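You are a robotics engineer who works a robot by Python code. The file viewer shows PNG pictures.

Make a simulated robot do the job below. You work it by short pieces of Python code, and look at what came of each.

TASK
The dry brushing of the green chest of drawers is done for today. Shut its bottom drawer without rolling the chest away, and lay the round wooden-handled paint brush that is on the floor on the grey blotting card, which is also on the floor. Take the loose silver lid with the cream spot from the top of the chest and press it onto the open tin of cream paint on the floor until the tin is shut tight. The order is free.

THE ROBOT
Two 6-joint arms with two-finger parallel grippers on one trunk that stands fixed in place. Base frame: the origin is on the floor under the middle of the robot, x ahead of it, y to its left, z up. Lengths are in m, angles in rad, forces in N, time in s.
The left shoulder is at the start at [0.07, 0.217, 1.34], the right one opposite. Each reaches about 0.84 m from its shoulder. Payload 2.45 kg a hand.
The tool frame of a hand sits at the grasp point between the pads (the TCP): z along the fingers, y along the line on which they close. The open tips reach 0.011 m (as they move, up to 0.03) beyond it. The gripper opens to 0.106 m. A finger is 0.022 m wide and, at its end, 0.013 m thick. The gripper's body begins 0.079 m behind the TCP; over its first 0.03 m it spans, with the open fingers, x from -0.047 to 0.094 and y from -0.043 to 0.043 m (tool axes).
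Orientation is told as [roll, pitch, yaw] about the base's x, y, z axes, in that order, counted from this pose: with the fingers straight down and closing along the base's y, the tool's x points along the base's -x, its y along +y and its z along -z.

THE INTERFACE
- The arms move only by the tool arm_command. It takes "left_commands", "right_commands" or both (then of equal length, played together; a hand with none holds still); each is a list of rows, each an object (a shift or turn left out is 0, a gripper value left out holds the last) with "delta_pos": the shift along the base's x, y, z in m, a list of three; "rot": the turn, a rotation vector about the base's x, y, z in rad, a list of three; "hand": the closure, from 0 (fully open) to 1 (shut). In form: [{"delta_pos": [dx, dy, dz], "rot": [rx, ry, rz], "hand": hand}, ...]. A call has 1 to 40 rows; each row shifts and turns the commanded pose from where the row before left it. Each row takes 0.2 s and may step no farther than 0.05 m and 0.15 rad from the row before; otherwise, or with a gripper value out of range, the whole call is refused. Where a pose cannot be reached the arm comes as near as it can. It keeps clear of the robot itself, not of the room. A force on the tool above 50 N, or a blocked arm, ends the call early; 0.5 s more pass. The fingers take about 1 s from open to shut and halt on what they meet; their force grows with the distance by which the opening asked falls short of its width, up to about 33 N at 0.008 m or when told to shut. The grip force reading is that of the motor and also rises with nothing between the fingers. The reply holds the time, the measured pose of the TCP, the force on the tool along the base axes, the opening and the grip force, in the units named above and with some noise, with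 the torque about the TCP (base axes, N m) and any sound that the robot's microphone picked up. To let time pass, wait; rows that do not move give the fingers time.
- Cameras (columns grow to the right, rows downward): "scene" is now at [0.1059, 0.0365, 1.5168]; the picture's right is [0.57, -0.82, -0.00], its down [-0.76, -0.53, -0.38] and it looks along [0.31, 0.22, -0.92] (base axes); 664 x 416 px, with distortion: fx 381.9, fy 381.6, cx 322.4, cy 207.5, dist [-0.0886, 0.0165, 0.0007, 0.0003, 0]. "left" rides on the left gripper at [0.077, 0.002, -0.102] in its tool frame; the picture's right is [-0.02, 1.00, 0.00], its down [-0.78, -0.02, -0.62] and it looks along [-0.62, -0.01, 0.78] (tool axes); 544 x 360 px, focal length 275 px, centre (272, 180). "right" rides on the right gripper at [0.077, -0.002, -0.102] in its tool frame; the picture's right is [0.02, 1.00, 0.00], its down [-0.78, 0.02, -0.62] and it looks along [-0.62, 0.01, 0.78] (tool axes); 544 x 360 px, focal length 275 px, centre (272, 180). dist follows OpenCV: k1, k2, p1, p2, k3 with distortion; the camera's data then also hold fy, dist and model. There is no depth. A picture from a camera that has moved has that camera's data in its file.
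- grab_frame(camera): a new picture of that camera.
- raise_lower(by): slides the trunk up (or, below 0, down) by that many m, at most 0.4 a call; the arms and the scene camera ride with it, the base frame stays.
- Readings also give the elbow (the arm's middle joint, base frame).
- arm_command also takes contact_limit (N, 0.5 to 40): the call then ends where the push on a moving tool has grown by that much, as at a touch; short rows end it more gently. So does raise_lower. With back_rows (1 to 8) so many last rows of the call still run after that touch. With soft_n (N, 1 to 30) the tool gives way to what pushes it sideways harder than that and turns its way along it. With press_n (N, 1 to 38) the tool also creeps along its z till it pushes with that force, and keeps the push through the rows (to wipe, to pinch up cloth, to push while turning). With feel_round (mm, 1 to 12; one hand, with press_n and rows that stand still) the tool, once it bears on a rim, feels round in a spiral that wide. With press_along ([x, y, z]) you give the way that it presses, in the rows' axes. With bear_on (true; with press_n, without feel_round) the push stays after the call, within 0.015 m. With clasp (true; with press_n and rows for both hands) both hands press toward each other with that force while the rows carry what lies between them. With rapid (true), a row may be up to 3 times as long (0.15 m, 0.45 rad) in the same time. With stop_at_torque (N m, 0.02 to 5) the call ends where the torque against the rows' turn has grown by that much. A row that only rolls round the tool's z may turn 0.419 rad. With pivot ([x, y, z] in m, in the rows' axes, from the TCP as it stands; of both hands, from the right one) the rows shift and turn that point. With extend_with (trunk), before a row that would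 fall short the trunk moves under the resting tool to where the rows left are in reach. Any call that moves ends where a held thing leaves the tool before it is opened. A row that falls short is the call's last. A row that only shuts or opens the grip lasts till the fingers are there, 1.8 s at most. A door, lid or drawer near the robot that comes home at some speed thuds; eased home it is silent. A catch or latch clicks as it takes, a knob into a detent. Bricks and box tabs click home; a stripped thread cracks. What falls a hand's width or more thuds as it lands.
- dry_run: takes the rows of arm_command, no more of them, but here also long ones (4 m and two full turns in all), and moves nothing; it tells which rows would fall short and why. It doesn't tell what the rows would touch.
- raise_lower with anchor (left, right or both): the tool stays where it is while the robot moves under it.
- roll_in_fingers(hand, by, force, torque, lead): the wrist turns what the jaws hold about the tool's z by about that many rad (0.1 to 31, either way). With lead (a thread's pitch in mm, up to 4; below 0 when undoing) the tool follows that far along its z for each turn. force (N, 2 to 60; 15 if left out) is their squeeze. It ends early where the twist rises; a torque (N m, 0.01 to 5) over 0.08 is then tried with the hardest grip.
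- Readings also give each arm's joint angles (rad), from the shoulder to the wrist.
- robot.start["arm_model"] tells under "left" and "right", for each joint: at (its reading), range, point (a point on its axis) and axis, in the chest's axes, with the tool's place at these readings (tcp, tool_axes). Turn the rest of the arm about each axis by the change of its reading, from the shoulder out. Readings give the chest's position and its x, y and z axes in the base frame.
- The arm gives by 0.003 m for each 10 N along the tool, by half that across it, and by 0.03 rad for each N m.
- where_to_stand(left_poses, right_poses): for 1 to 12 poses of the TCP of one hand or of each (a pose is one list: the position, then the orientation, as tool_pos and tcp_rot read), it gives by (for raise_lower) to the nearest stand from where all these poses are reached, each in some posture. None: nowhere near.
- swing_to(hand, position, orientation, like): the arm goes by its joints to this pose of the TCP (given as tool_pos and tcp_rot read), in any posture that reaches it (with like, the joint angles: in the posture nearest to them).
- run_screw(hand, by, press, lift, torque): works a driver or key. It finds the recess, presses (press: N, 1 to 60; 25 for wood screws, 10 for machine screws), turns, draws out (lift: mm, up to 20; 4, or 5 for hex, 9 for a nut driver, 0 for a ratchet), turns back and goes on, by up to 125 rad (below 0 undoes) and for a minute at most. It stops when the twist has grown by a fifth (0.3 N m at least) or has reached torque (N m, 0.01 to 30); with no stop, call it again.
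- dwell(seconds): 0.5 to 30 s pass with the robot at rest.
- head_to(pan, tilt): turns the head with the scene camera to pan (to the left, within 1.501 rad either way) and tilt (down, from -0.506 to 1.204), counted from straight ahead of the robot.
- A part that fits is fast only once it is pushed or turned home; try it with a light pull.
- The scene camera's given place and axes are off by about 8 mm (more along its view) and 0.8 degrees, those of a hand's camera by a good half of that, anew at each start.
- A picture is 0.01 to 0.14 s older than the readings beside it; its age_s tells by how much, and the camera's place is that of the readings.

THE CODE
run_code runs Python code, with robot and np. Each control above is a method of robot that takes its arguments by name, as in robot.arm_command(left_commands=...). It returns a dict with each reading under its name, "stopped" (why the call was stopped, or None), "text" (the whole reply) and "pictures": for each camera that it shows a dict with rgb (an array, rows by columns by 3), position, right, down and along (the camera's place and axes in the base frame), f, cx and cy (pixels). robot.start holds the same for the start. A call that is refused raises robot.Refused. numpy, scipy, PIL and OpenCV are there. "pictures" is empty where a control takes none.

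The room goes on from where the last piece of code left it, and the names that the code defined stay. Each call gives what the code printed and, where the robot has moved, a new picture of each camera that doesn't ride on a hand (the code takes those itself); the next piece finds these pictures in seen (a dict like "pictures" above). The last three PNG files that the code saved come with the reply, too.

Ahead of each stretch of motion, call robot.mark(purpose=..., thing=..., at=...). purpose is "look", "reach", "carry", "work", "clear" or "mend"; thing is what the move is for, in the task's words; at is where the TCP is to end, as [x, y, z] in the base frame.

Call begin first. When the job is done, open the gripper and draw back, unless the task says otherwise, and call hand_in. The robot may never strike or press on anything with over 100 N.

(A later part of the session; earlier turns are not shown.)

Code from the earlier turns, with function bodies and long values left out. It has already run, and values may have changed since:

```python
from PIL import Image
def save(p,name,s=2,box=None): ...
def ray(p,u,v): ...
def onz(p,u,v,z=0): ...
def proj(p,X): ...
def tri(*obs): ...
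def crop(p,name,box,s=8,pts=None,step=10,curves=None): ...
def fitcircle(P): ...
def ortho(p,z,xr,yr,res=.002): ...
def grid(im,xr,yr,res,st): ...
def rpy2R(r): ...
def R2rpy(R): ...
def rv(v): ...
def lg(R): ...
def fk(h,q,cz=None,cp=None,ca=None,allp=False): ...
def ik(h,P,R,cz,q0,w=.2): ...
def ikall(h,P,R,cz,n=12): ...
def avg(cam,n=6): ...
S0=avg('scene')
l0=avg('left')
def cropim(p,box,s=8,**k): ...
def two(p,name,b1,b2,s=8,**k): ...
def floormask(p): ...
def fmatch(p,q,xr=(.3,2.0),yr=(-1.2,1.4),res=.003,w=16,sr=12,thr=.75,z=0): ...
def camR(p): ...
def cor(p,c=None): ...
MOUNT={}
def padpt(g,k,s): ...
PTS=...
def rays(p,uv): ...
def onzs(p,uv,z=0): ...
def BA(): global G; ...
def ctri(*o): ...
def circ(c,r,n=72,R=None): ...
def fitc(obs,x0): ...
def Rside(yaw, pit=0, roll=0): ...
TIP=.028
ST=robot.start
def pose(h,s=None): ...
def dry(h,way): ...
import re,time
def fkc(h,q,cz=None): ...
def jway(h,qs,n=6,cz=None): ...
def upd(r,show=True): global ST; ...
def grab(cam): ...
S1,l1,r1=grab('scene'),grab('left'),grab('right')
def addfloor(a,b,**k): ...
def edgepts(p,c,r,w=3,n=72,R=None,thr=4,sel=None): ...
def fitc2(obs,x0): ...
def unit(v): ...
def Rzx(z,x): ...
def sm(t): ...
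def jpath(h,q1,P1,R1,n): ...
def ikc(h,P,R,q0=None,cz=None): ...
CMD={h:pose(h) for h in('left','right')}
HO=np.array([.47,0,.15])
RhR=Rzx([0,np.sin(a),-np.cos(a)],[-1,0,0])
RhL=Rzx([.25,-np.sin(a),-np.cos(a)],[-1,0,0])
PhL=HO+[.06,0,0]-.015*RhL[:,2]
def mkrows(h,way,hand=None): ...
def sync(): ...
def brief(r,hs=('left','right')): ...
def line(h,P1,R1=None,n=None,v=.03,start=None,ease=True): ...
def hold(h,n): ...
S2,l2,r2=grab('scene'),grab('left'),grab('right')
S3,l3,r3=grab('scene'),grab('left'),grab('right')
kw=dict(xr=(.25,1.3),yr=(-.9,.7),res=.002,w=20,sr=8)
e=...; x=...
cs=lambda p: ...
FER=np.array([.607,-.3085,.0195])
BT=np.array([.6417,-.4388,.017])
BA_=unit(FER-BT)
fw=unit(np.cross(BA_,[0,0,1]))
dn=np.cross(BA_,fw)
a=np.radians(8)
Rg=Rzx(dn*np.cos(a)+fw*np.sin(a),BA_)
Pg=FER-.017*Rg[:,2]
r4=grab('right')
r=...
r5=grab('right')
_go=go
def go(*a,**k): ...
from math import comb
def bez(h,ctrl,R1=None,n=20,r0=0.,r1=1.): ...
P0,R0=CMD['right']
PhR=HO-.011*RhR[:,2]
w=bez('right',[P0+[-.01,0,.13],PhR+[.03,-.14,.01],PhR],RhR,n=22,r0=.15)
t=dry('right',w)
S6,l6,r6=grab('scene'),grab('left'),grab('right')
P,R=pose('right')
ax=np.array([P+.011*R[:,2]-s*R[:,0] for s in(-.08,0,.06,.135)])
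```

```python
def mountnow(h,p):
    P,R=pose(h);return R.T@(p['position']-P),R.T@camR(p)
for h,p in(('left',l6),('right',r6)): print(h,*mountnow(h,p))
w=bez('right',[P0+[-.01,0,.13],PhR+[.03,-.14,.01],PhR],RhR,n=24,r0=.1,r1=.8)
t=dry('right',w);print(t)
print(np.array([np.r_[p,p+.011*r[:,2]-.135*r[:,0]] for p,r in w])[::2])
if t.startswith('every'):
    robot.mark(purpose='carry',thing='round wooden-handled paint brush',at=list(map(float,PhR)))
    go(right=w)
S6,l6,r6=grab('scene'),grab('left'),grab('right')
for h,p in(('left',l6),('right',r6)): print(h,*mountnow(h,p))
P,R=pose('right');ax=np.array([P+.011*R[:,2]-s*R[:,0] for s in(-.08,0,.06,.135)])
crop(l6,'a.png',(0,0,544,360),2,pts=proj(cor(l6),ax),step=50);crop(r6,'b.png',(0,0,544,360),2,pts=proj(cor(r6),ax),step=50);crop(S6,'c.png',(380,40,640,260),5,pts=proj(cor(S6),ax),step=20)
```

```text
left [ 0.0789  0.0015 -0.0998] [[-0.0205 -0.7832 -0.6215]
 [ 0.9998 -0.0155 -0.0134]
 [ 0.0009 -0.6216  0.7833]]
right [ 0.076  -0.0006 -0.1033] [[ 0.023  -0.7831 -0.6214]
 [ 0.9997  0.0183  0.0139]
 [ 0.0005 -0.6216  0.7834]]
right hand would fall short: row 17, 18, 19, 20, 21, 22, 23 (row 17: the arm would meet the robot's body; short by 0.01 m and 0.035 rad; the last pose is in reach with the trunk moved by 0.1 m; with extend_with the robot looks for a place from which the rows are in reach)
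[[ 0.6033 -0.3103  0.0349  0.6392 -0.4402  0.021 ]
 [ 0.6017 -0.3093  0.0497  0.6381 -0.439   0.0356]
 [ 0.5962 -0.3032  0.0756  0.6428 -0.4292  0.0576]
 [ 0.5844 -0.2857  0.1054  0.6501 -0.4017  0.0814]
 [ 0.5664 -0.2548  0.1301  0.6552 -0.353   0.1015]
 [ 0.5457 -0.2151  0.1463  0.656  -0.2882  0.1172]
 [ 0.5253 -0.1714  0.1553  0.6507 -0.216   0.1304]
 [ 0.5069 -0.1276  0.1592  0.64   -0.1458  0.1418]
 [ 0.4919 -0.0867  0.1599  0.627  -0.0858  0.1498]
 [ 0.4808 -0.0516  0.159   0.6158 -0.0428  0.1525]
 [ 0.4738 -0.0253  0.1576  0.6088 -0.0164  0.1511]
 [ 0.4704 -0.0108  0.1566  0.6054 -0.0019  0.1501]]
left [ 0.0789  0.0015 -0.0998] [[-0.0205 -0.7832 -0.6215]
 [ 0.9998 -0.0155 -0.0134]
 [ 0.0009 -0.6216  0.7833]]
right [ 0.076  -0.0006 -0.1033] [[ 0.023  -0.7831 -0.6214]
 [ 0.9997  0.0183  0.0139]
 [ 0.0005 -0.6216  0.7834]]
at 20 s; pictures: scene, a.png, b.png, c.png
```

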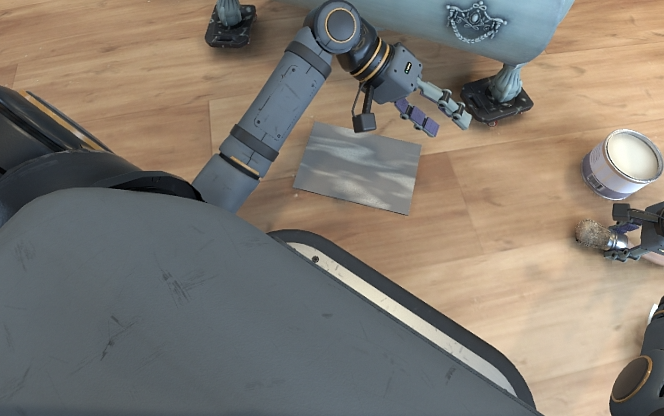

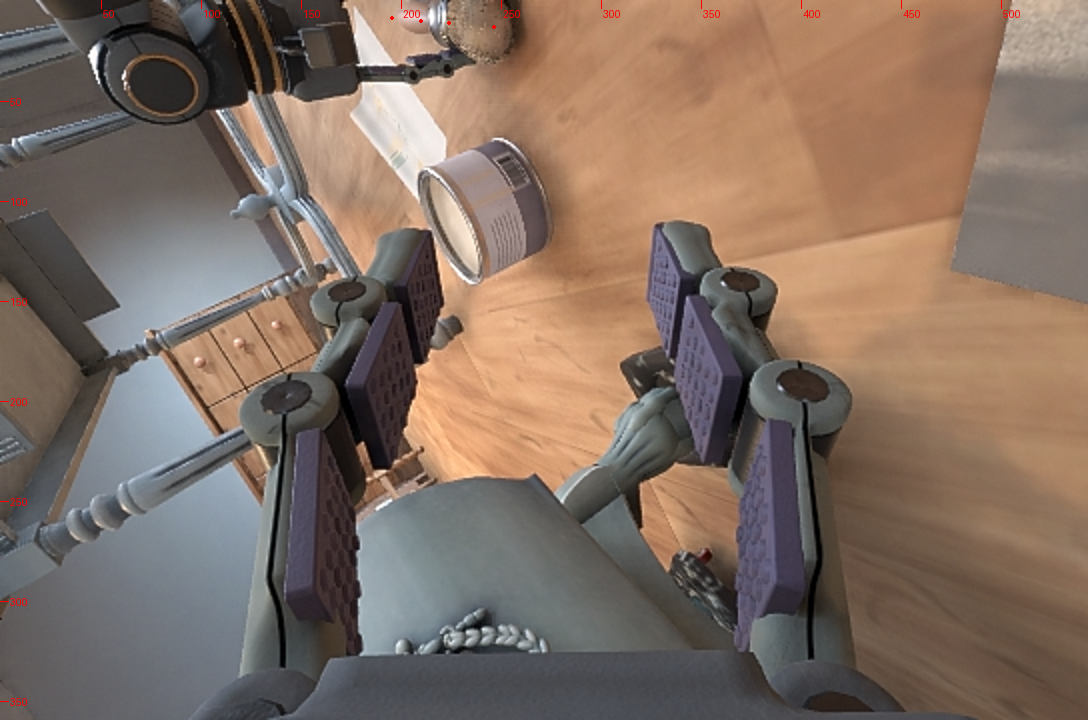

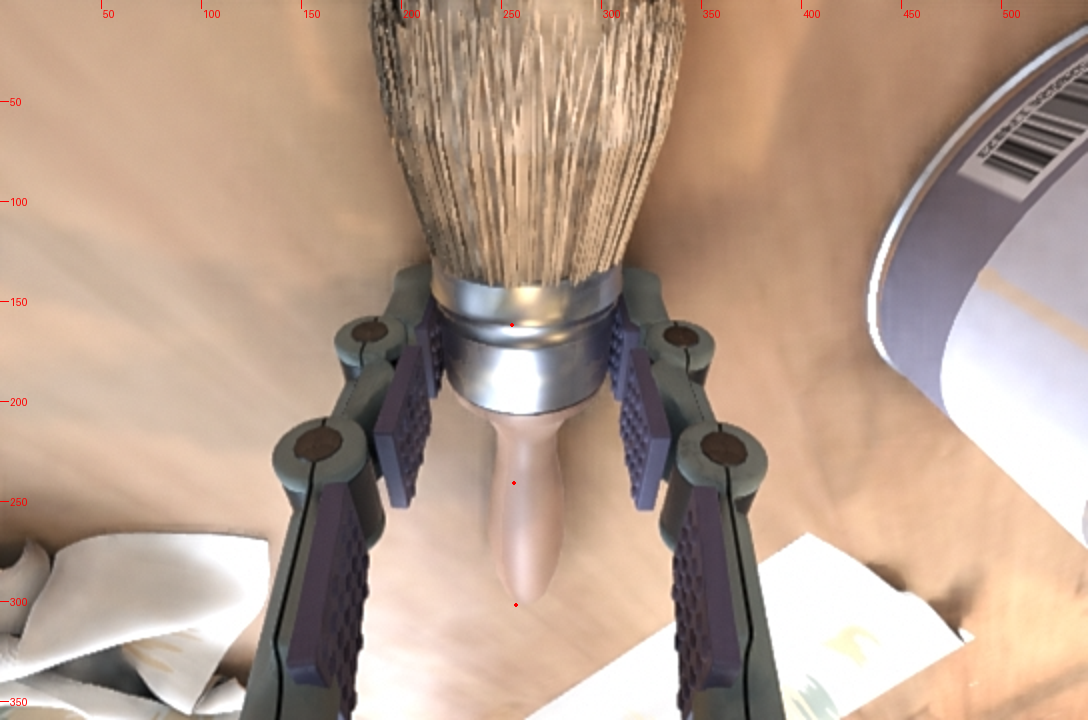

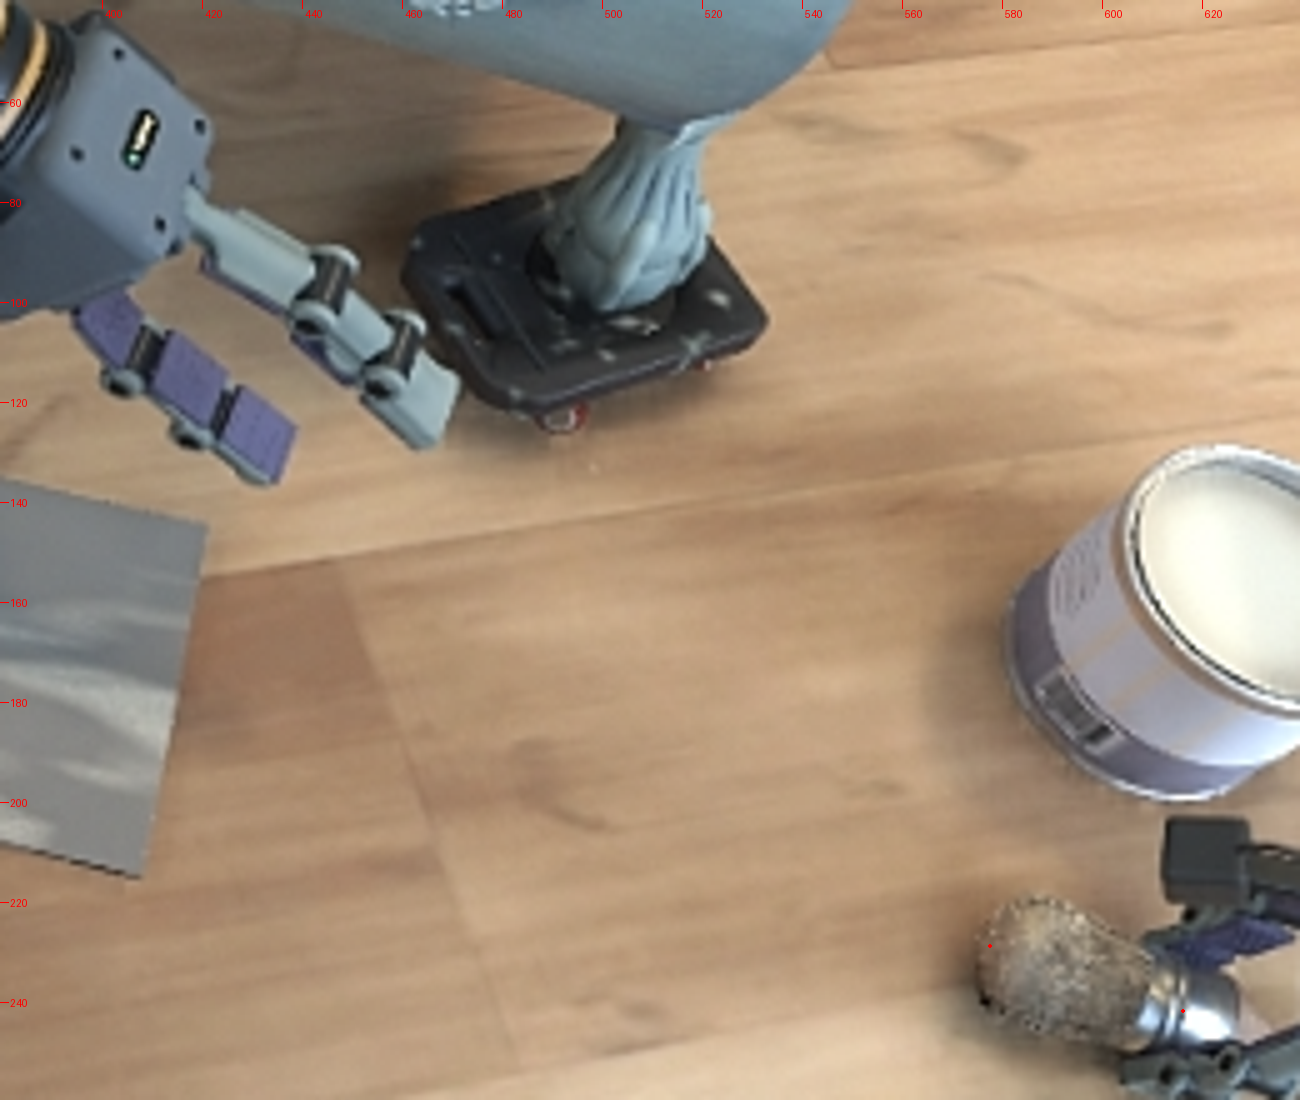

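```python
for p in(r3,r4,r5,r6,l3,l6): print(p['position'],p['along'])
print(ST['left_tool_pos'],ST['left_elbow'],ST['right_elbow'])
q=None
for i,(p,r) in enumerate(w):
    q,e=ikc('right',p,r,q)
    if i>11: print(i+1,q,fk('right',q,.5276,allp=True)[2][3])
print('left grip',dry('left',[(PhL,RhL)]))
for x,z in((.49,.15),(.51,.15),(.50,.18),(.52,.13)):
    H=np.array([x,0,z]);p=H-.011*RhR[:,2]
    print(x,z,ikc('right',p,RhR)[0],dry('right',bez('right',[P0+[-.01,0,.13],p+[.03,-.14,.01],p],RhR,n=24,r0=.1,r1=.9))[:120])
    pl=H+[.06,0,0]-.015*RhL[:,2];print('    ',ikc('left',pl,RhL)[0],dry('left',[(pl,RhL)])[:120])
TIN=np.array([.7643,-.2563,.084])
for yaw in(0,5,10,15,20):
    R=Rside(yaw);a=np.radians(yaw-52);corner=TIN+[0,0,.004]-.064*np.array([np.cos(a),np.sin(a),0]);P=corner+.0105*R[:,0]-TIP*R[:,2]
    for q0 in([.4,.1,0,.7,2.5,-.6,-.9],[.4,.1,0,.7,-.4,.6,2]):
        q,e=ikc('right',P,R,q0);print(yaw,P,q,round(e,4),dry('right',jpath('right',q,P,R,12))[:150])
```

```text
[ 0.5269 -0.2699  0.2543] [ 0.35   -0.4582 -0.8172]
[ 0.5686 -0.242   0.1357] [ 0.2753 -0.5543 -0.7854]
[ 0.5701 -0.2429  0.1367] [ 0.2738 -0.5527 -0.7871]
[ 0.5701 -0.2429  0.1367] [ 0.2738 -0.5527 -0.7871]
[0.4008 0.1561 0.2612] [ 0.795  -0.4985 -0.3458]
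[0.4001 0.1557 0.2603] [ 0.7941 -0.498  -0.3484]
[0.501, 0.0923, 0.2157] [0.1404, 0.2709, 0.2429] [0.2642, -0.2761, 0.3048]
13 [ 0.2468  0.3022  0.      1.6019  0.9941 -1.6115  0.565 ] [ 0.1675 -0.3051  0.2598]
14 [ 0.2341  0.2692  0.      1.6067  1.0338 -1.6262  0.4708] [ 0.1648 -0.2957  0.2559]
15 [ 0.2259  0.2283  0.      1.6053  1.0562 -1.6453  0.3837] [ 0.1632 -0.2839  0.2522]
16 [ 0.2201  0.1825  0.      1.6012  1.0623 -1.6659  0.3083] [ 0.1622 -0.2705  0.2489]
17 [ 0.2146  0.1343  0.      1.5981  1.0532 -1.6846  0.249 ] [ 0.1611 -0.2564  0.2462]
18 [ 0.2072  0.0857  0.      1.5999  1.0301 -1.6986  0.2094] [ 0.1594 -0.242   0.244 ]
19 [ 0.1959  0.0376  0.      1.61    0.9931 -1.7064  0.193 ] [ 0.1563 -0.2277  0.2421]
20 [ 0.1824 -0.0083  0.      1.6255  0.9476 -1.7093  0.1931] [ 0.1525 -0.2141  0.2407]
21 [ 0.172  -0.047   0.      1.6354  0.9087 -1.7111  0.1911] [ 0.1494 -0.2025  0.2402]
22 [ 0.1647 -0.0766  0.      1.641   0.8788 -1.7119  0.1882] [ 0.1472 -0.1937  0.2402]
23 [ 0.1603 -0.0954  0.      1.6437  0.8598 -1.7122  0.1858] [ 0.1459 -0.1882  0.2403]
24 [ 0.1589 -0.1019  0.      1.6445  0.8532 -1.7122  0.1849] [ 0.1455 -0.1863  0.2404]
left grip left hand would fall short: row 1 (row 1: the arm would meet the robot's body; short by 0.092 m and 0.0 rad; the last pose is in reach with the trunk moved by 0.1 m; with extend_with the robot looks for a place from which the rows are in reach)
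0.49 0.15 [ 0.2263 -0.0934  0.      1.5594  0.8603 -1.6953  0.1758] right hand would fall short: row 16, 17, 18, 19, 20, 21, 22, 23 (row 16: the arm would meet the robot's body; short by 0
     [ 0.2393 -0.1063  0.      1.5361  0.8055 -1.4464  0.1686] left hand would fall short: row 1 (row 1: the arm would meet the robot's body; short by 0.098 m and 0.0 rad; the last po
0.51 0.15 [ 0.2951 -0.0858  0.      1.4685  0.8666 -1.6764  0.1624] right hand would fall short: row 16, 17, 18, 19, 20, 21, 22, 23 (row 16: the arm would meet the robot's body; short by 0
     [ 0.3087 -0.0978  0.      1.4438  0.8163 -1.4257  0.1559] left hand would fall short: row 1 (row 1: the arm would meet the robot's body; short by 0.107 m and 0.0 rad; the last po
0.5 0.18 [ 0.2767 -0.0959  0.      1.5867  0.867  -1.742   0.2384] right hand would fall short: row 16, 17, 18, 19, 20, 21, 22, 23 (row 16: the arm would meet the robot's body; short by 0
     [ 0.2889 -0.1092  0.      1.5637  0.7969 -1.496   0.2278] left hand would fall short: row 1 (row 1: the arm would meet the robot's body; short by 0.091 m and 0.0 rad; the last po
0.52 0.13 [ 0.326  -0.0786  0.      1.3647  0.8696 -1.6281  0.1074] right hand would fall short: row 16, 17, 18, 19, 20, 21, 22, 23 (row 16: the arm would meet the robot's body; short by 0
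     [ 0.3407 -0.0897  0.      1.3381  0.8339 -1.3746  0.102 ] left hand would fall short: row 1 (row 1: the arm would meet the robot's body; short by 0.123 m and 0.0 rad; the last po
0 [ 0.6969 -0.1954  0.088 ] [ 0.3103  0.0051  0.      0.87    2.8623 -0.3586 -1.3058] 0.0217 right hand would fall short: row 5, 6, 7, 8, 9, 10, 11, 12 (row 5: the arm would meet the robot's body; short by 0.029 m and 0.175 rad; no clear postu
0 [ 0.6969 -0.1954  0.088 ] [ 0.3533 -0.0364  0.      0.7581  0.0293  0.4598  1.5104] 0.0 right hand would fall short: row 5, 6, 7, 8, 9, 10, 11, 12 (row 5: the arm would meet the robot's body; short by 0.02 m and 0.14 rad; no clear posture
5 [ 0.6918 -0.2015  0.088 ] [ 0.3205  0.0195  0.      0.819   2.8623 -0.4366 -1.2992] 0.0054 right hand would fall short: row 5, 6, 7, 8, 9, 10, 11, 12 (row 5: the arm would meet the robot's body; short by 0.009 m and 0.052 rad; no clear postu
5 [ 0.6918 -0.2015  0.088 ] [ 0.3298  0.009   0.      0.7937 -0.2048  0.4564  1.7638] 0.0 right hand would fall short: row 5, 6, 7, 8, 9, 10, 11, 12 (row 5: the arm would meet the robot's body; short by 0.009 m and 0.07 rad; no clear postur
10 [ 0.6873 -0.208   0.088 ] [ 0.3233  0.0557  0.      0.7997  2.7277 -0.4932 -1.1479] 0.0 right hand would fall short: row 6, 7, 8, 9, 10, 11, 12 (row 6: the arm would meet the robot's body; short by 0.017 m and 0.122 rad; no clear posture 
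10 [ 0.6873 -0.208   0.088 ] [ 0.3231  0.0556  0.      0.8004 -0.4141  0.4929  1.9939] 0.0 right hand would fall short: row 6, 7, 8, 9, 10, 11, 12 (row 6: the arm would meet the robot's body; short by 0.012 m and 0.105 rad; no clear posture 
15 [ 0.6834 -0.2149  0.088 ] [ 0.3333  0.1017  0.      0.7786  2.5678 -0.5618 -0.9699] 0.0 right hand would fall short: row 7, 8, 9, 10, 11, 12 (row 7: the arm would meet the robot's body; short by 0.005 m and 0.035 rad; no clear posture rea
15 [ 0.6834 -0.2149  0.088 ] [ 0.3331  0.1016  0.      0.7793 -0.574   0.5615  2.172 ] 0.0 right hand would fall short: row 7, 8, 9, 10, 11, 12 (row 7: the arm would meet the robot's body; short by 0.006 m and 0.052 rad; no clear posture rea
20 [ 0.6801 -0.2221  0.088 ] [ 0.3615  0.1455  0.      0.7266  2.4551 -0.6552 -0.8471] 0.0 right hand would fall short: row 11, 12 (row 11: the arm would meet the robot's body; short by 0.004 m and 0.017 rad; no clear posture reaches the las
20 [ 0.6801 -0.2221  0.088 ] [ 0.3613  0.1453  0.      0.7274 -0.6867  0.6549  2.2948] 0.0 right hand would fall short: row 11, 12 (row 11: the arm would meet the robot's body; short by 0.012 m and 0.052 rad; no clear posture reaches the las
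at 20 s; pictures: scene
```

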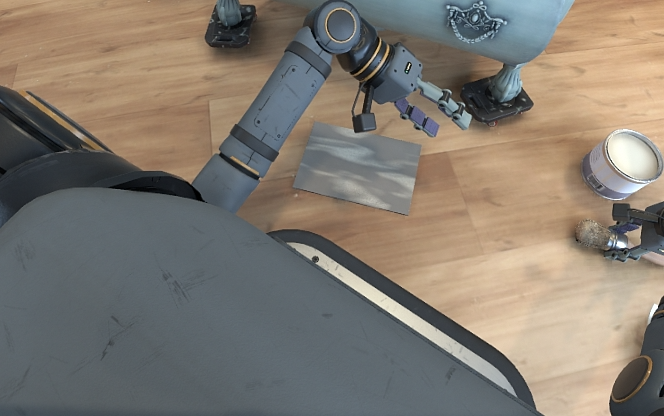

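```python
for q4 in(.5,.8,1.5):
  for q2 in(-.1,.05,.12,.15,.18,.21):
    way=jway('right',[[1.0,q2,0,q4,.5,-1.,.5]],6,cz=.5276)
    q1s=np.arange(.95,.1,-.025)[:34]
    way+=[fkc('right',[a,q2,0,q4,.5,-1.,.5],.5276) for a in q1s]
    t=dry('right',way);m=re.search(r'rows? (\d+)',t)
    q1=q1s[int(m.group(1))-7] if m else None
    print(q4,q2,q1,fk('right',[q1,q2,0,q4,0,0,0],.5276,allp=True)[2][[3,5]].ravel() if m else '')
for al in(52,57):
  for yaw in(22,25,28,31,34):
    R=Rside(yaw);a=np.radians(yaw-al);corner=TIN+[0,0,.004]-.064*np.array([np.cos(a),np.sin(a),0]);P=corner+.0105*R[:,0]-TIP*R[:,2]
    q,e=ikc('right',P,R,[.4,.1,0,.7,2.5,-.6,-.9]);print(al,yaw,P,q,round(e,4),dry('right',jpath('right',q,P,R,12))[:110])
```

```text
0.5 -0.1 0.5249999999999996 [ 0.2434 -0.1868  0.2866  0.5029 -0.157   0.0953]
0.5 0.05 0.5249999999999996 [ 0.244  -0.2314  0.2857  0.5041 -0.2461  0.0934]
0.5 0.12 0.5499999999999996 [ 0.2491 -0.2521  0.2916  0.5129 -0.2875  0.1074]
0.5 0.15 0.3499999999999994 [ 0.1981 -0.261   0.2618  0.4197 -0.3052  0.0299]
0.5 0.18 None 
0.5 0.21 None 
0.8 -0.1 0.5499999999999996 [ 0.2494 -0.1868  0.2911  0.5569 -0.1621  0.1927]
0.8 0.05 0.5499999999999996 [ 0.25   -0.2314  0.2901  0.558  -0.2435  0.1909]
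0.8 0.12 0.5499999999999996 [ 0.2491 -0.2521  0.2916  0.5563 -0.2814  0.1937]
0.8 0.15 0.3499999999999994 [ 0.1981 -0.261   0.2618  0.4794 -0.2976  0.1057]
0.8 0.18 None 
0.8 0.21 None 
1.5 -0.1 0.5499999999999996 [ 0.2494 -0.1868  0.2911  0.549  -0.1814  0.4137]
1.5 0.05 0.5499999999999996 [ 0.25   -0.2314  0.2901  0.5497 -0.2338  0.4126]
1.5 0.12 0.5499999999999996 [ 0.2491 -0.2521  0.2916  0.5486 -0.2582  0.4144]
1.5 0.15 0.4249999999999995 [ 0.2177 -0.261   0.2722  0.5301 -0.2686  0.3568]
1.5 0.18 None 
1.5 0.21 None 
52 22 [ 0.679  -0.2251  0.088 ] [ 0.3789  0.1619  0.      0.6956  2.4204 -0.6986 -0.812 ] 0.0 every row is in reach
52 25 [ 0.6775 -0.2296  0.088 ] [ 0.4133  0.1853  0.      0.6349  2.3766 -0.77   -0.7736] 0.0 every row is in reach
52 28 [ 0.6762 -0.2341  0.088 ] [ 0.4615  0.2066  0.      0.55    2.3405 -0.8507 -0.7533] 0.0 every row is in reach
52 31 [ 0.6751 -0.2388  0.088 ] [ 0.5371  0.2255  0.      0.4161  2.3106 -0.9476 -0.7595] 0.0 every row is in reach
52 34 [ 0.6743 -0.2435  0.088 ] [ 0.664   0.2416  0.      0.1904  2.2811 -1.0634 -0.8074] 0.002 right hand would fall short: row 9, 10, 11, 12 (row 9: the arm is stretched; short by 0.006 m and 0.052 rad; n
57 22 [ 0.682  -0.2203  0.088 ] [ 0.3922  0.1526  0.      0.6783  2.4214 -0.6979 -0.8232] 0.0 every row is in reach
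57 25 [ 0.6802 -0.2247  0.088 ] [ 0.4251  0.1759  0.      0.6197  2.3766 -0.7681 -0.7837] 0.0 every row is in reach
57 28 [ 0.6787 -0.2291  0.088 ] [ 0.472   0.1973  0.      0.5369  2.3399 -0.8477 -0.7624] 0.0 every row is in reach
57 31 [ 0.6774 -0.2337  0.088 ] [ 0.5465  0.2164  0.      0.4042  2.3101 -0.9438 -0.7681] 0.0 every row is in reach
57 34 [ 0.6763 -0.2382  0.088 ] [ 0.6666  0.2328  0.      0.1903  2.2808 -1.0552 -0.8115] 0.0021 right hand would fall short: row 9, 10, 11, 12 (row 9: the arm is stretched; short by 0.007 m and 0.052 rad; n
at 20 s; pictures: scene
```

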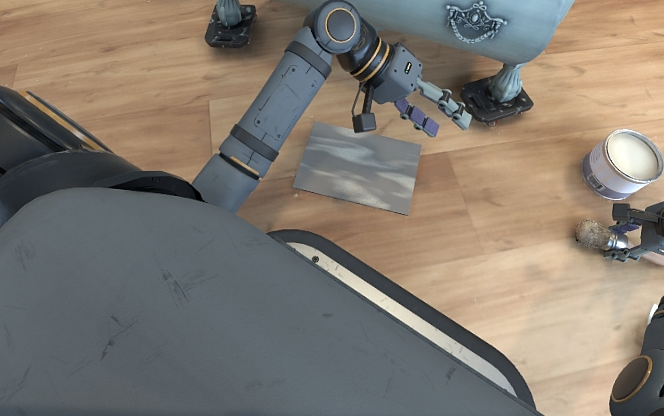

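```python
def go(*a,**k):
    r=_go(*a,**k)
    for h in CMD:
        P,R=pose(h);p,q=CMD[h]
        if np.linalg.norm(P-p)>.006 or np.linalg.norm(lg(R@q.T))>.03: CMD[h]=(P,R)
        else: CMD[h]=(p+.35*(P-p),rv(.35*lg(R@q.T))@q)
    return r
def trunk(by):
    r=upd(robot.raise_lower(by=by),False);brief(r)
    for h in CMD:
        P,R=pose(h);p=CMD[h][0]+[0,0,by];CMD[h]=((P+p)/2 if np.linalg.norm(P-p)<.006 else P,R)
def mark(p,t,at): robot.mark(purpose=p,thing=t,at=[float(v) for v in at])
BR='round wooden-handled paint brush'
HO=np.array([.47,0,.24]);PhR=HO-.011*RhR[:,2]
mark('carry',BR,PhR);trunk(.09)
P0,R0=CMD['right']
w=bez('right',[P0+[-.03,.02,.07],PhR+[.03,-.14,0],PhR],RhR,n=22,r0=.0,r1=.9)
t=dry('right',w);print(t)
if t.startswith('every'):
    go(right=w)
    S6,l6,r6=grab('scene'),grab('left'),grab('right')
    for h,p in(('left',l6),('right',r6)): print(h,*mountnow(h,p))
    P,R=CMD['right'];ax=np.array([P+.011*R[:,2]-s*R[:,0] for s in(-.08,0,.06,.135)])
    crop(l6,'a.png',(0,0,544,360),2,pts=proj(cor(l6),ax),step=50);crop(r6,'b.png',(0,0,544,360),2,pts=proj(cor(r6),ax),step=50);crop(S6,'c.png',(380,40,640,260),5,pts=proj(cor(S6),ax),step=20)
```

```text
t 22.0 stopped None chest z 0.6178
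  left [0.5007, 0.0907, 0.305] [-0.955, -0.143, 0.202] F [-0.2, -0.1, -0.1] T [0.0, -0.02, 0.04] w 0.055 gf 0.0 q [0.134, 0.188, 0.0, 1.84, 1.082, -1.525, 0.349]
  right [0.6051, -0.3114, 0.1217] [0.141, 0.022, -1.313] F [0.0, 0.2, -0.3] T [-0.03, 0.02, 0.0] w 0.0415 gf 33.2 q [0.6, 0.202, 0.0, 0.881, 0.239, -1.37, 1.175]
every row is in reach
t 26.8 stopped None chest z 0.6178
  right [0.4705, -0.0081, 0.2474] [0.942, 0.002, -0.003] F [-0.1, -0.1, -0.3] T [0.02, 0.01, 0.0] w 0.0415 gf 32.6 q [0.169, -0.108, 0.0, 1.635, 0.846, -1.709, 0.187]
  > right joints allow a turn about the tool's z of: [2.793, -3.142]
  err right [0.0005 0.0008 0.0009] [-0.0005  0.002  -0.003 ]
left [ 0.0775  0.0005 -0.1007] [[-0.0221 -0.7836 -0.6209]
 [ 0.9998 -0.0165 -0.0148]
 [ 0.0013 -0.621   0.7838]]
right [ 0.078  -0.0022 -0.1031] [[ 0.0217 -0.782  -0.6229]
 [ 0.9998  0.0178  0.0125]
 [ 0.0013 -0.623   0.7822]]
at 27 s; pictures: scene, a.png, b.png, c.png
```

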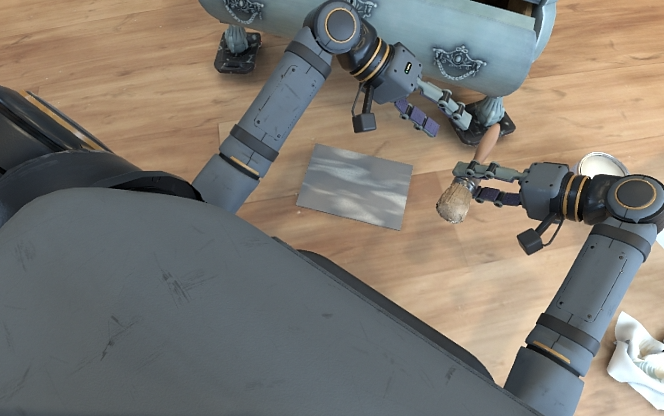

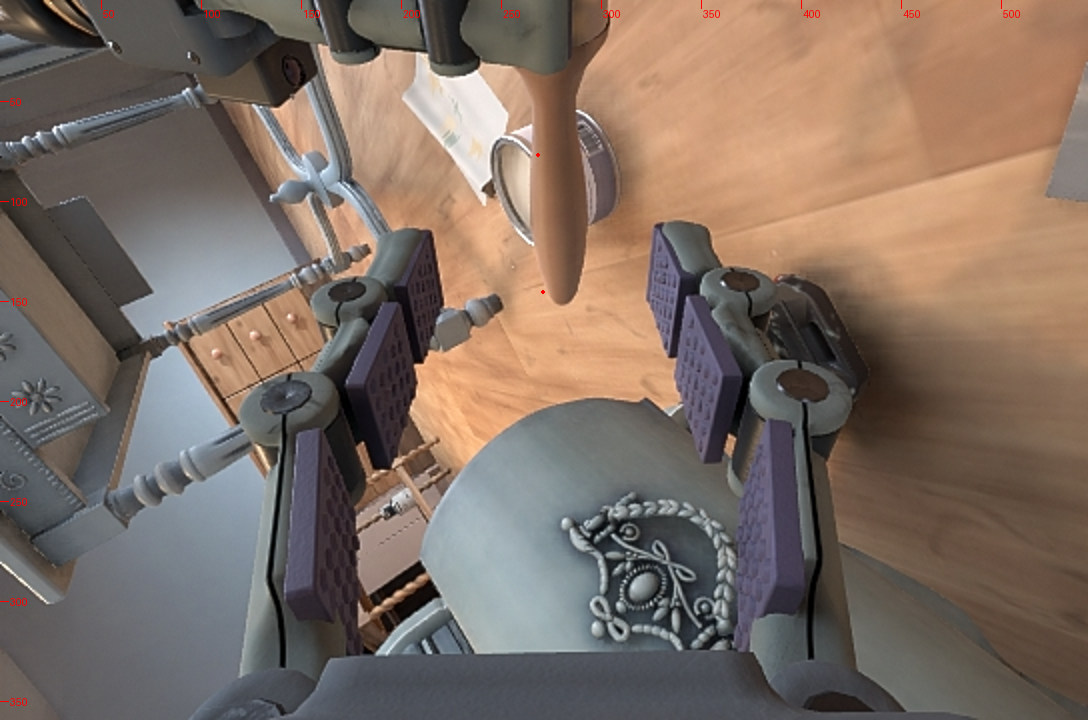

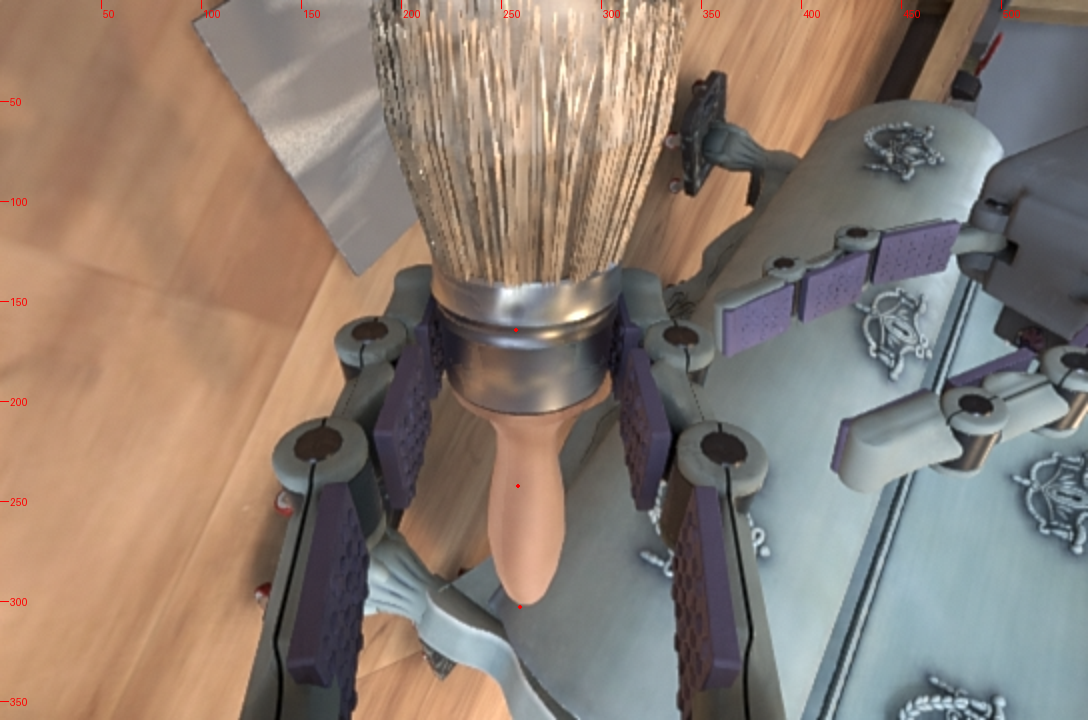

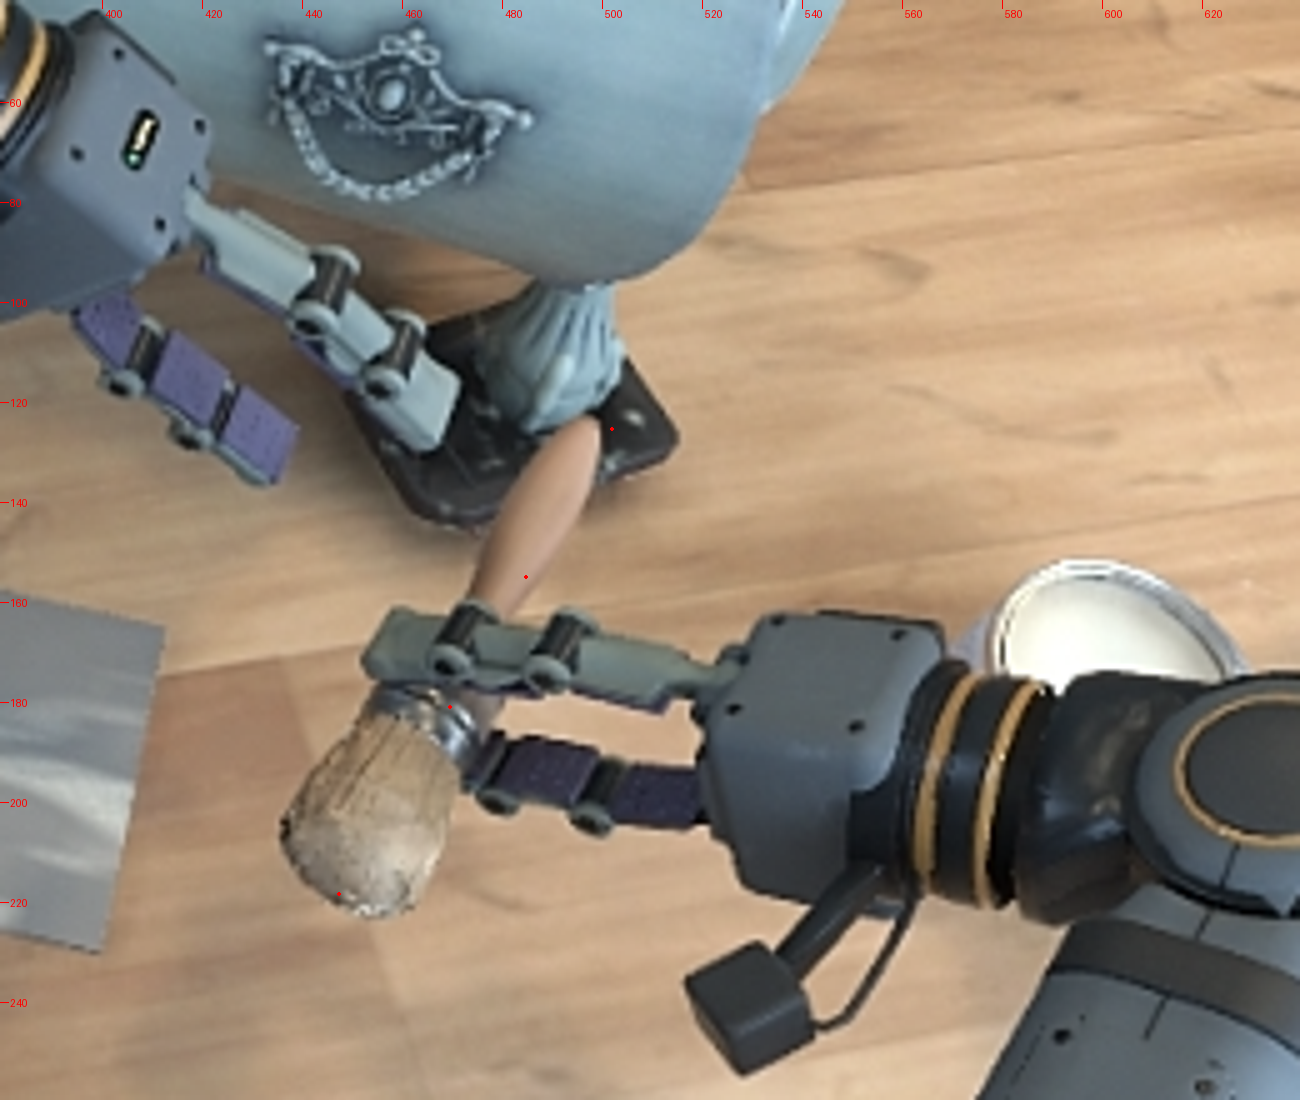

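```python
tip,e=ctri((l6,282,151),(r6,263.5,300),(S6,497.5,123.5));print(tip,e)
P,R=CMD['right'];fer=P+.011*R[:,2];bax=unit(fer-tip);print(fer,bax)
g=fer-.072*bax
print(proj(cor(l6),g))
RhL=CMD['left'][1];y=unit(RhL[:,1]-(RhL[:,1]@bax)*bax);z=unit(RhL[:,2]-(RhL[:,2]@y)*y);RhL=np.array([np.cross(y,z),y,z]).T
PhL=g-.015*RhL[:,2]
w=line('left',PhL,RhL,n=9);t=dry('left',w);print(t)
if t.startswith('every'):
    mark('reach',BR,PhL);go(left=w)
    S7,l7,r7=grab('scene'),grab('left'),grab('right');save(l7,'a.png');save(r7,'b.png');crop(S7,'c.png',(380,40,640,260),5,step=20)
```

```text
[0.6103 0.0079 0.2358] [0.0026, 0.004, 0.0017]
[0.4702 0.0003 0.2403] [-0.998  -0.0545  0.032 ]
[[274.1574  91.5794]]
every row is in reach
t 29.1 stopped None chest z 0.6178
  left [0.5361, 0.0164, 0.2465] [-0.945, -0.103, 0.23] F [-0.7, -0.5, 0.4] T [0.0, 0.0, 0.0] w 0.055 gf 0.1 q [0.213, -0.099, 0.0, 1.574, 0.798, -1.456, 0.225]
  > left joints allow a turn about the tool's z of: [3.142, -2.793]
  err left [-0.0023  0.0006 -0.0002] [ 0.0025 -0.0043 -0.0036]
at 29 s; pictures: scene, a.png, b.png, c.png
```

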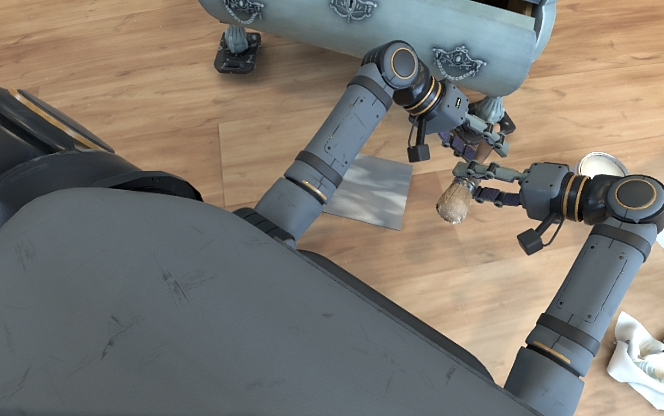

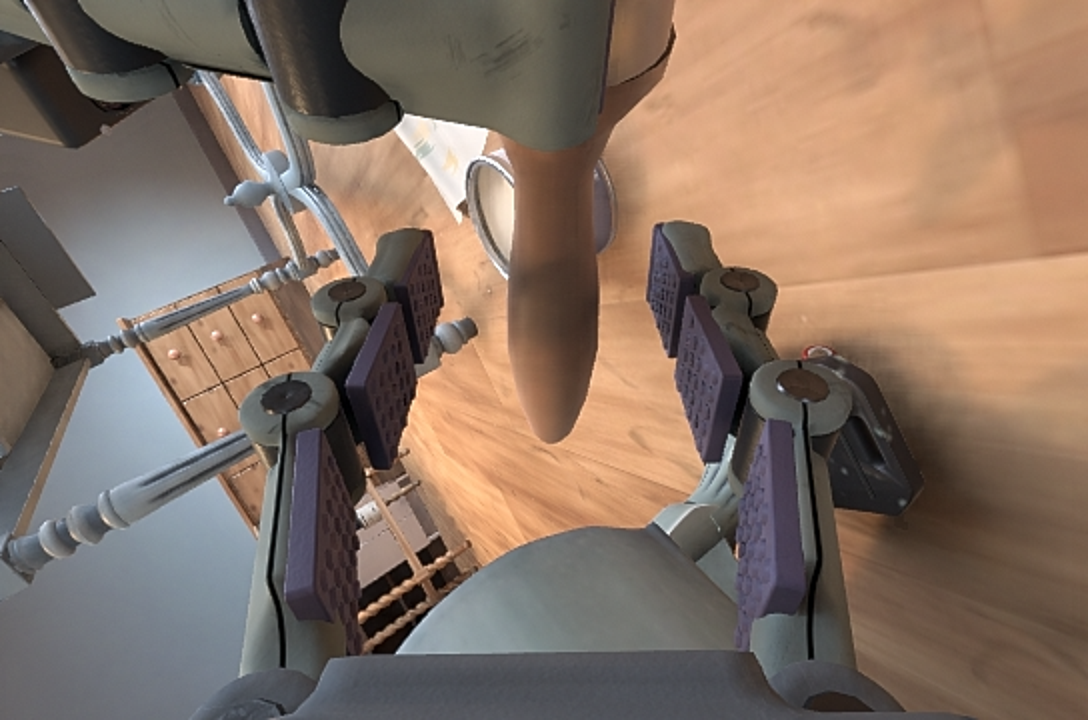

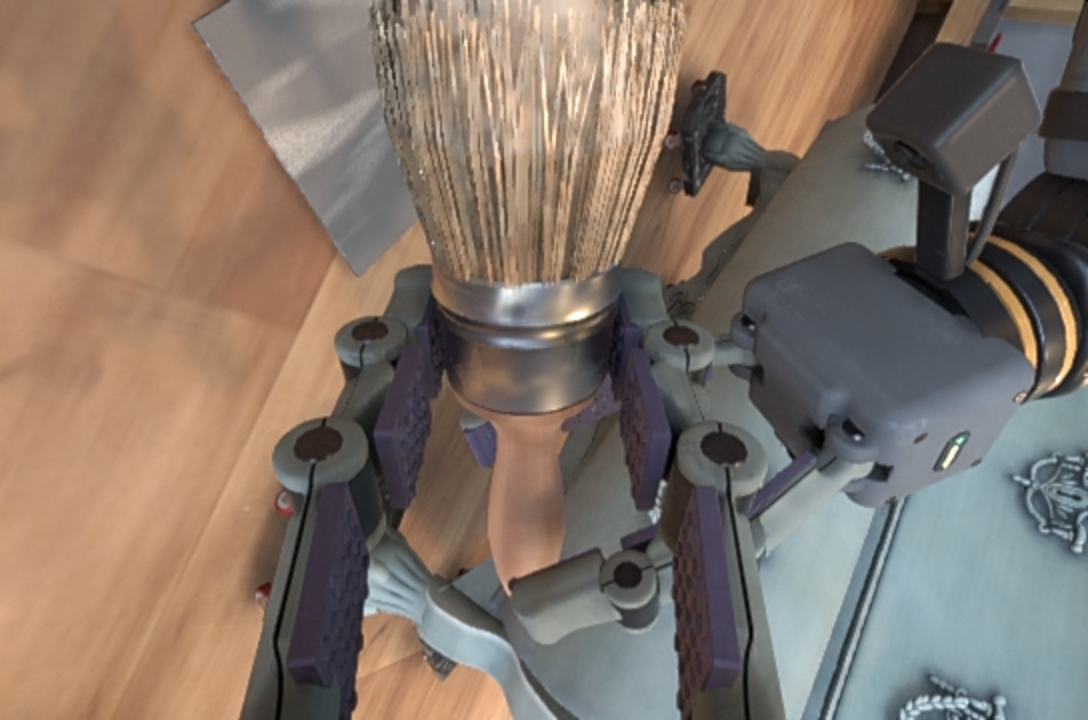

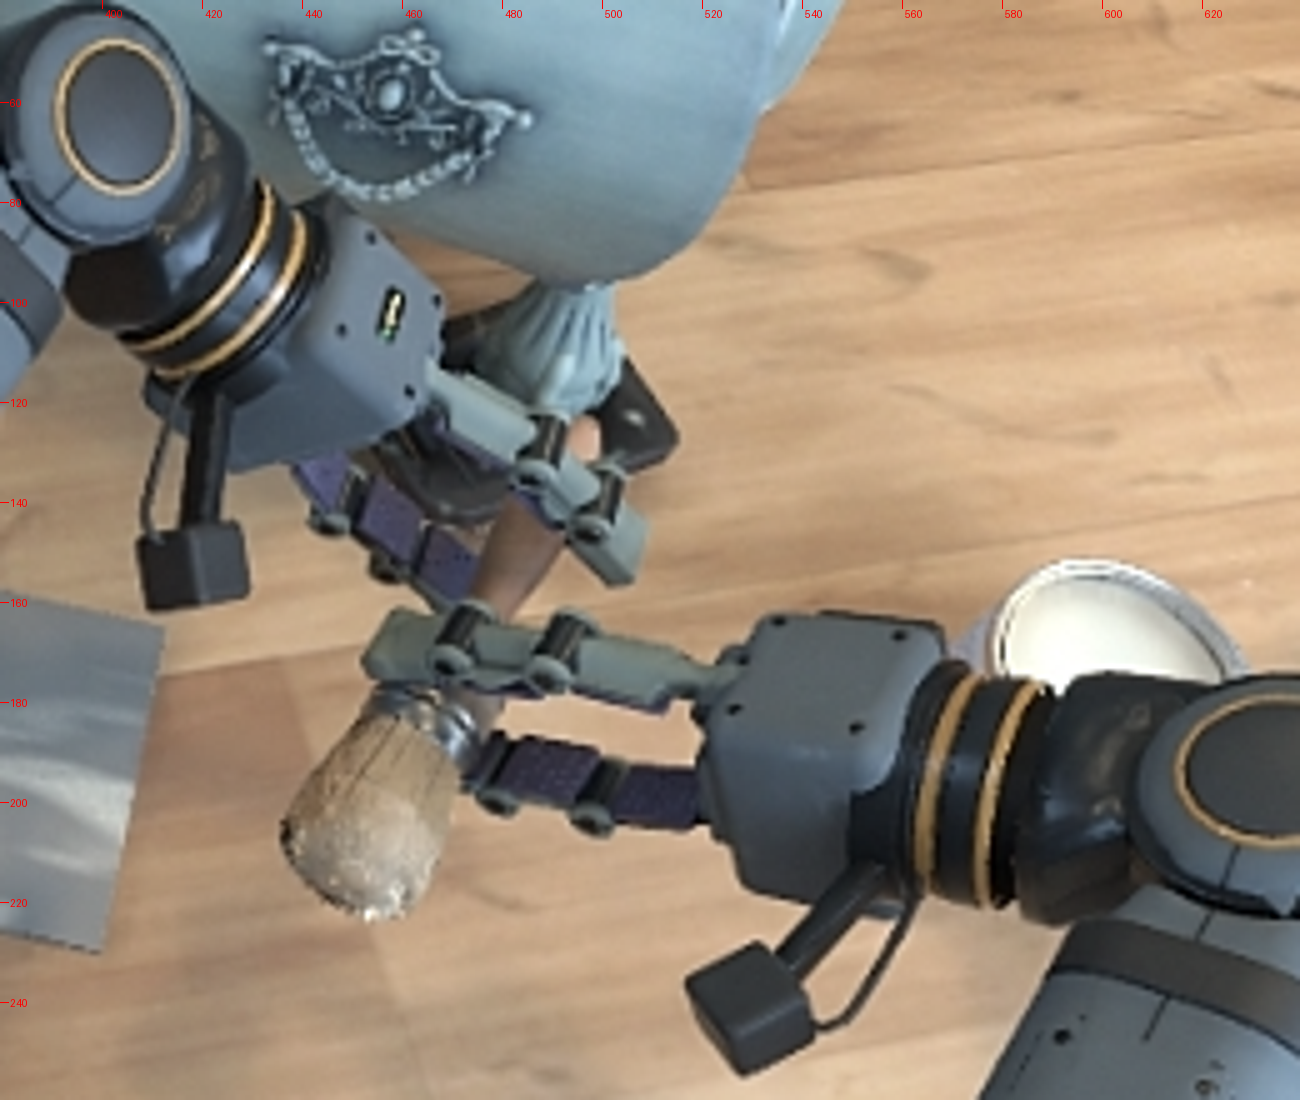

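```python
P,R=CMD['left']
r=go(left=line('left',P+.002*R[:,1],n=2)+[(P+.002*R[:,1],R)]*2,lh=[.62,.8,.95,.95])
print(r['right_wrist_force'])
l8=grab('left')
if .012<r['left_grip_width']<.03 and r['left_grip_force']>20:
    P,R=CMD['right'];mark('clear',BR,P-.09*R[:,2])
    go(right=hold('right',3)+line('right',P-.09*R[:,2],n=6),rh=[.5,.35]+[.35]*7)
l9=grab('left');save(l8,'a.png');save(l9,'b.png');print(ST['left_wrist_force'],ST['left_torque'],ST['left_grip_width'])
r9=grab('right');S9=grab('scene');save(r9,'c.png')
```

```text
t 30.4 stopped None chest z 0.6178
  left [0.5357, 0.0161, 0.2442] [-0.943, -0.103, 0.231] F [0.8, 0.1, 1.0] T [-0.16, -0.11, -0.01] w 0.0226 gf 31.2 q [0.215, -0.099, 0.0, 1.567, 0.796, -1.454, 0.225]
  > left joints allow a turn about the tool's z of: [3.142, -2.793]
  err left [-0.0018 -0.0011 -0.0008] [ 0.0036 -0.0023 -0.0012]
[-2.8, -0.8, 0.2]
t 33.5 stopped None chest z 0.6178
  right [0.4687, -0.0805, 0.2984] [0.941, 0.003, -0.005] F [0.6, 0.3, 0.8] T [0.01, 0.0, -0.01] w 0.0683 gf 0.1 q [0.202, 0.145, 0.0, 1.756, 1.121, -1.768, 0.337]
  > right joints allow a turn about the tool's z of: [2.618, -3.316]
  err right [-0.0016  0.0011 -0.002 ] [-0.0007  0.0021 -0.0018]
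[-0.8, 0.2, -0.4] [0.01, -0.07, -0.03] 0.0226
at 34 s; pictures: scene, a.png, b.png, c.png
```

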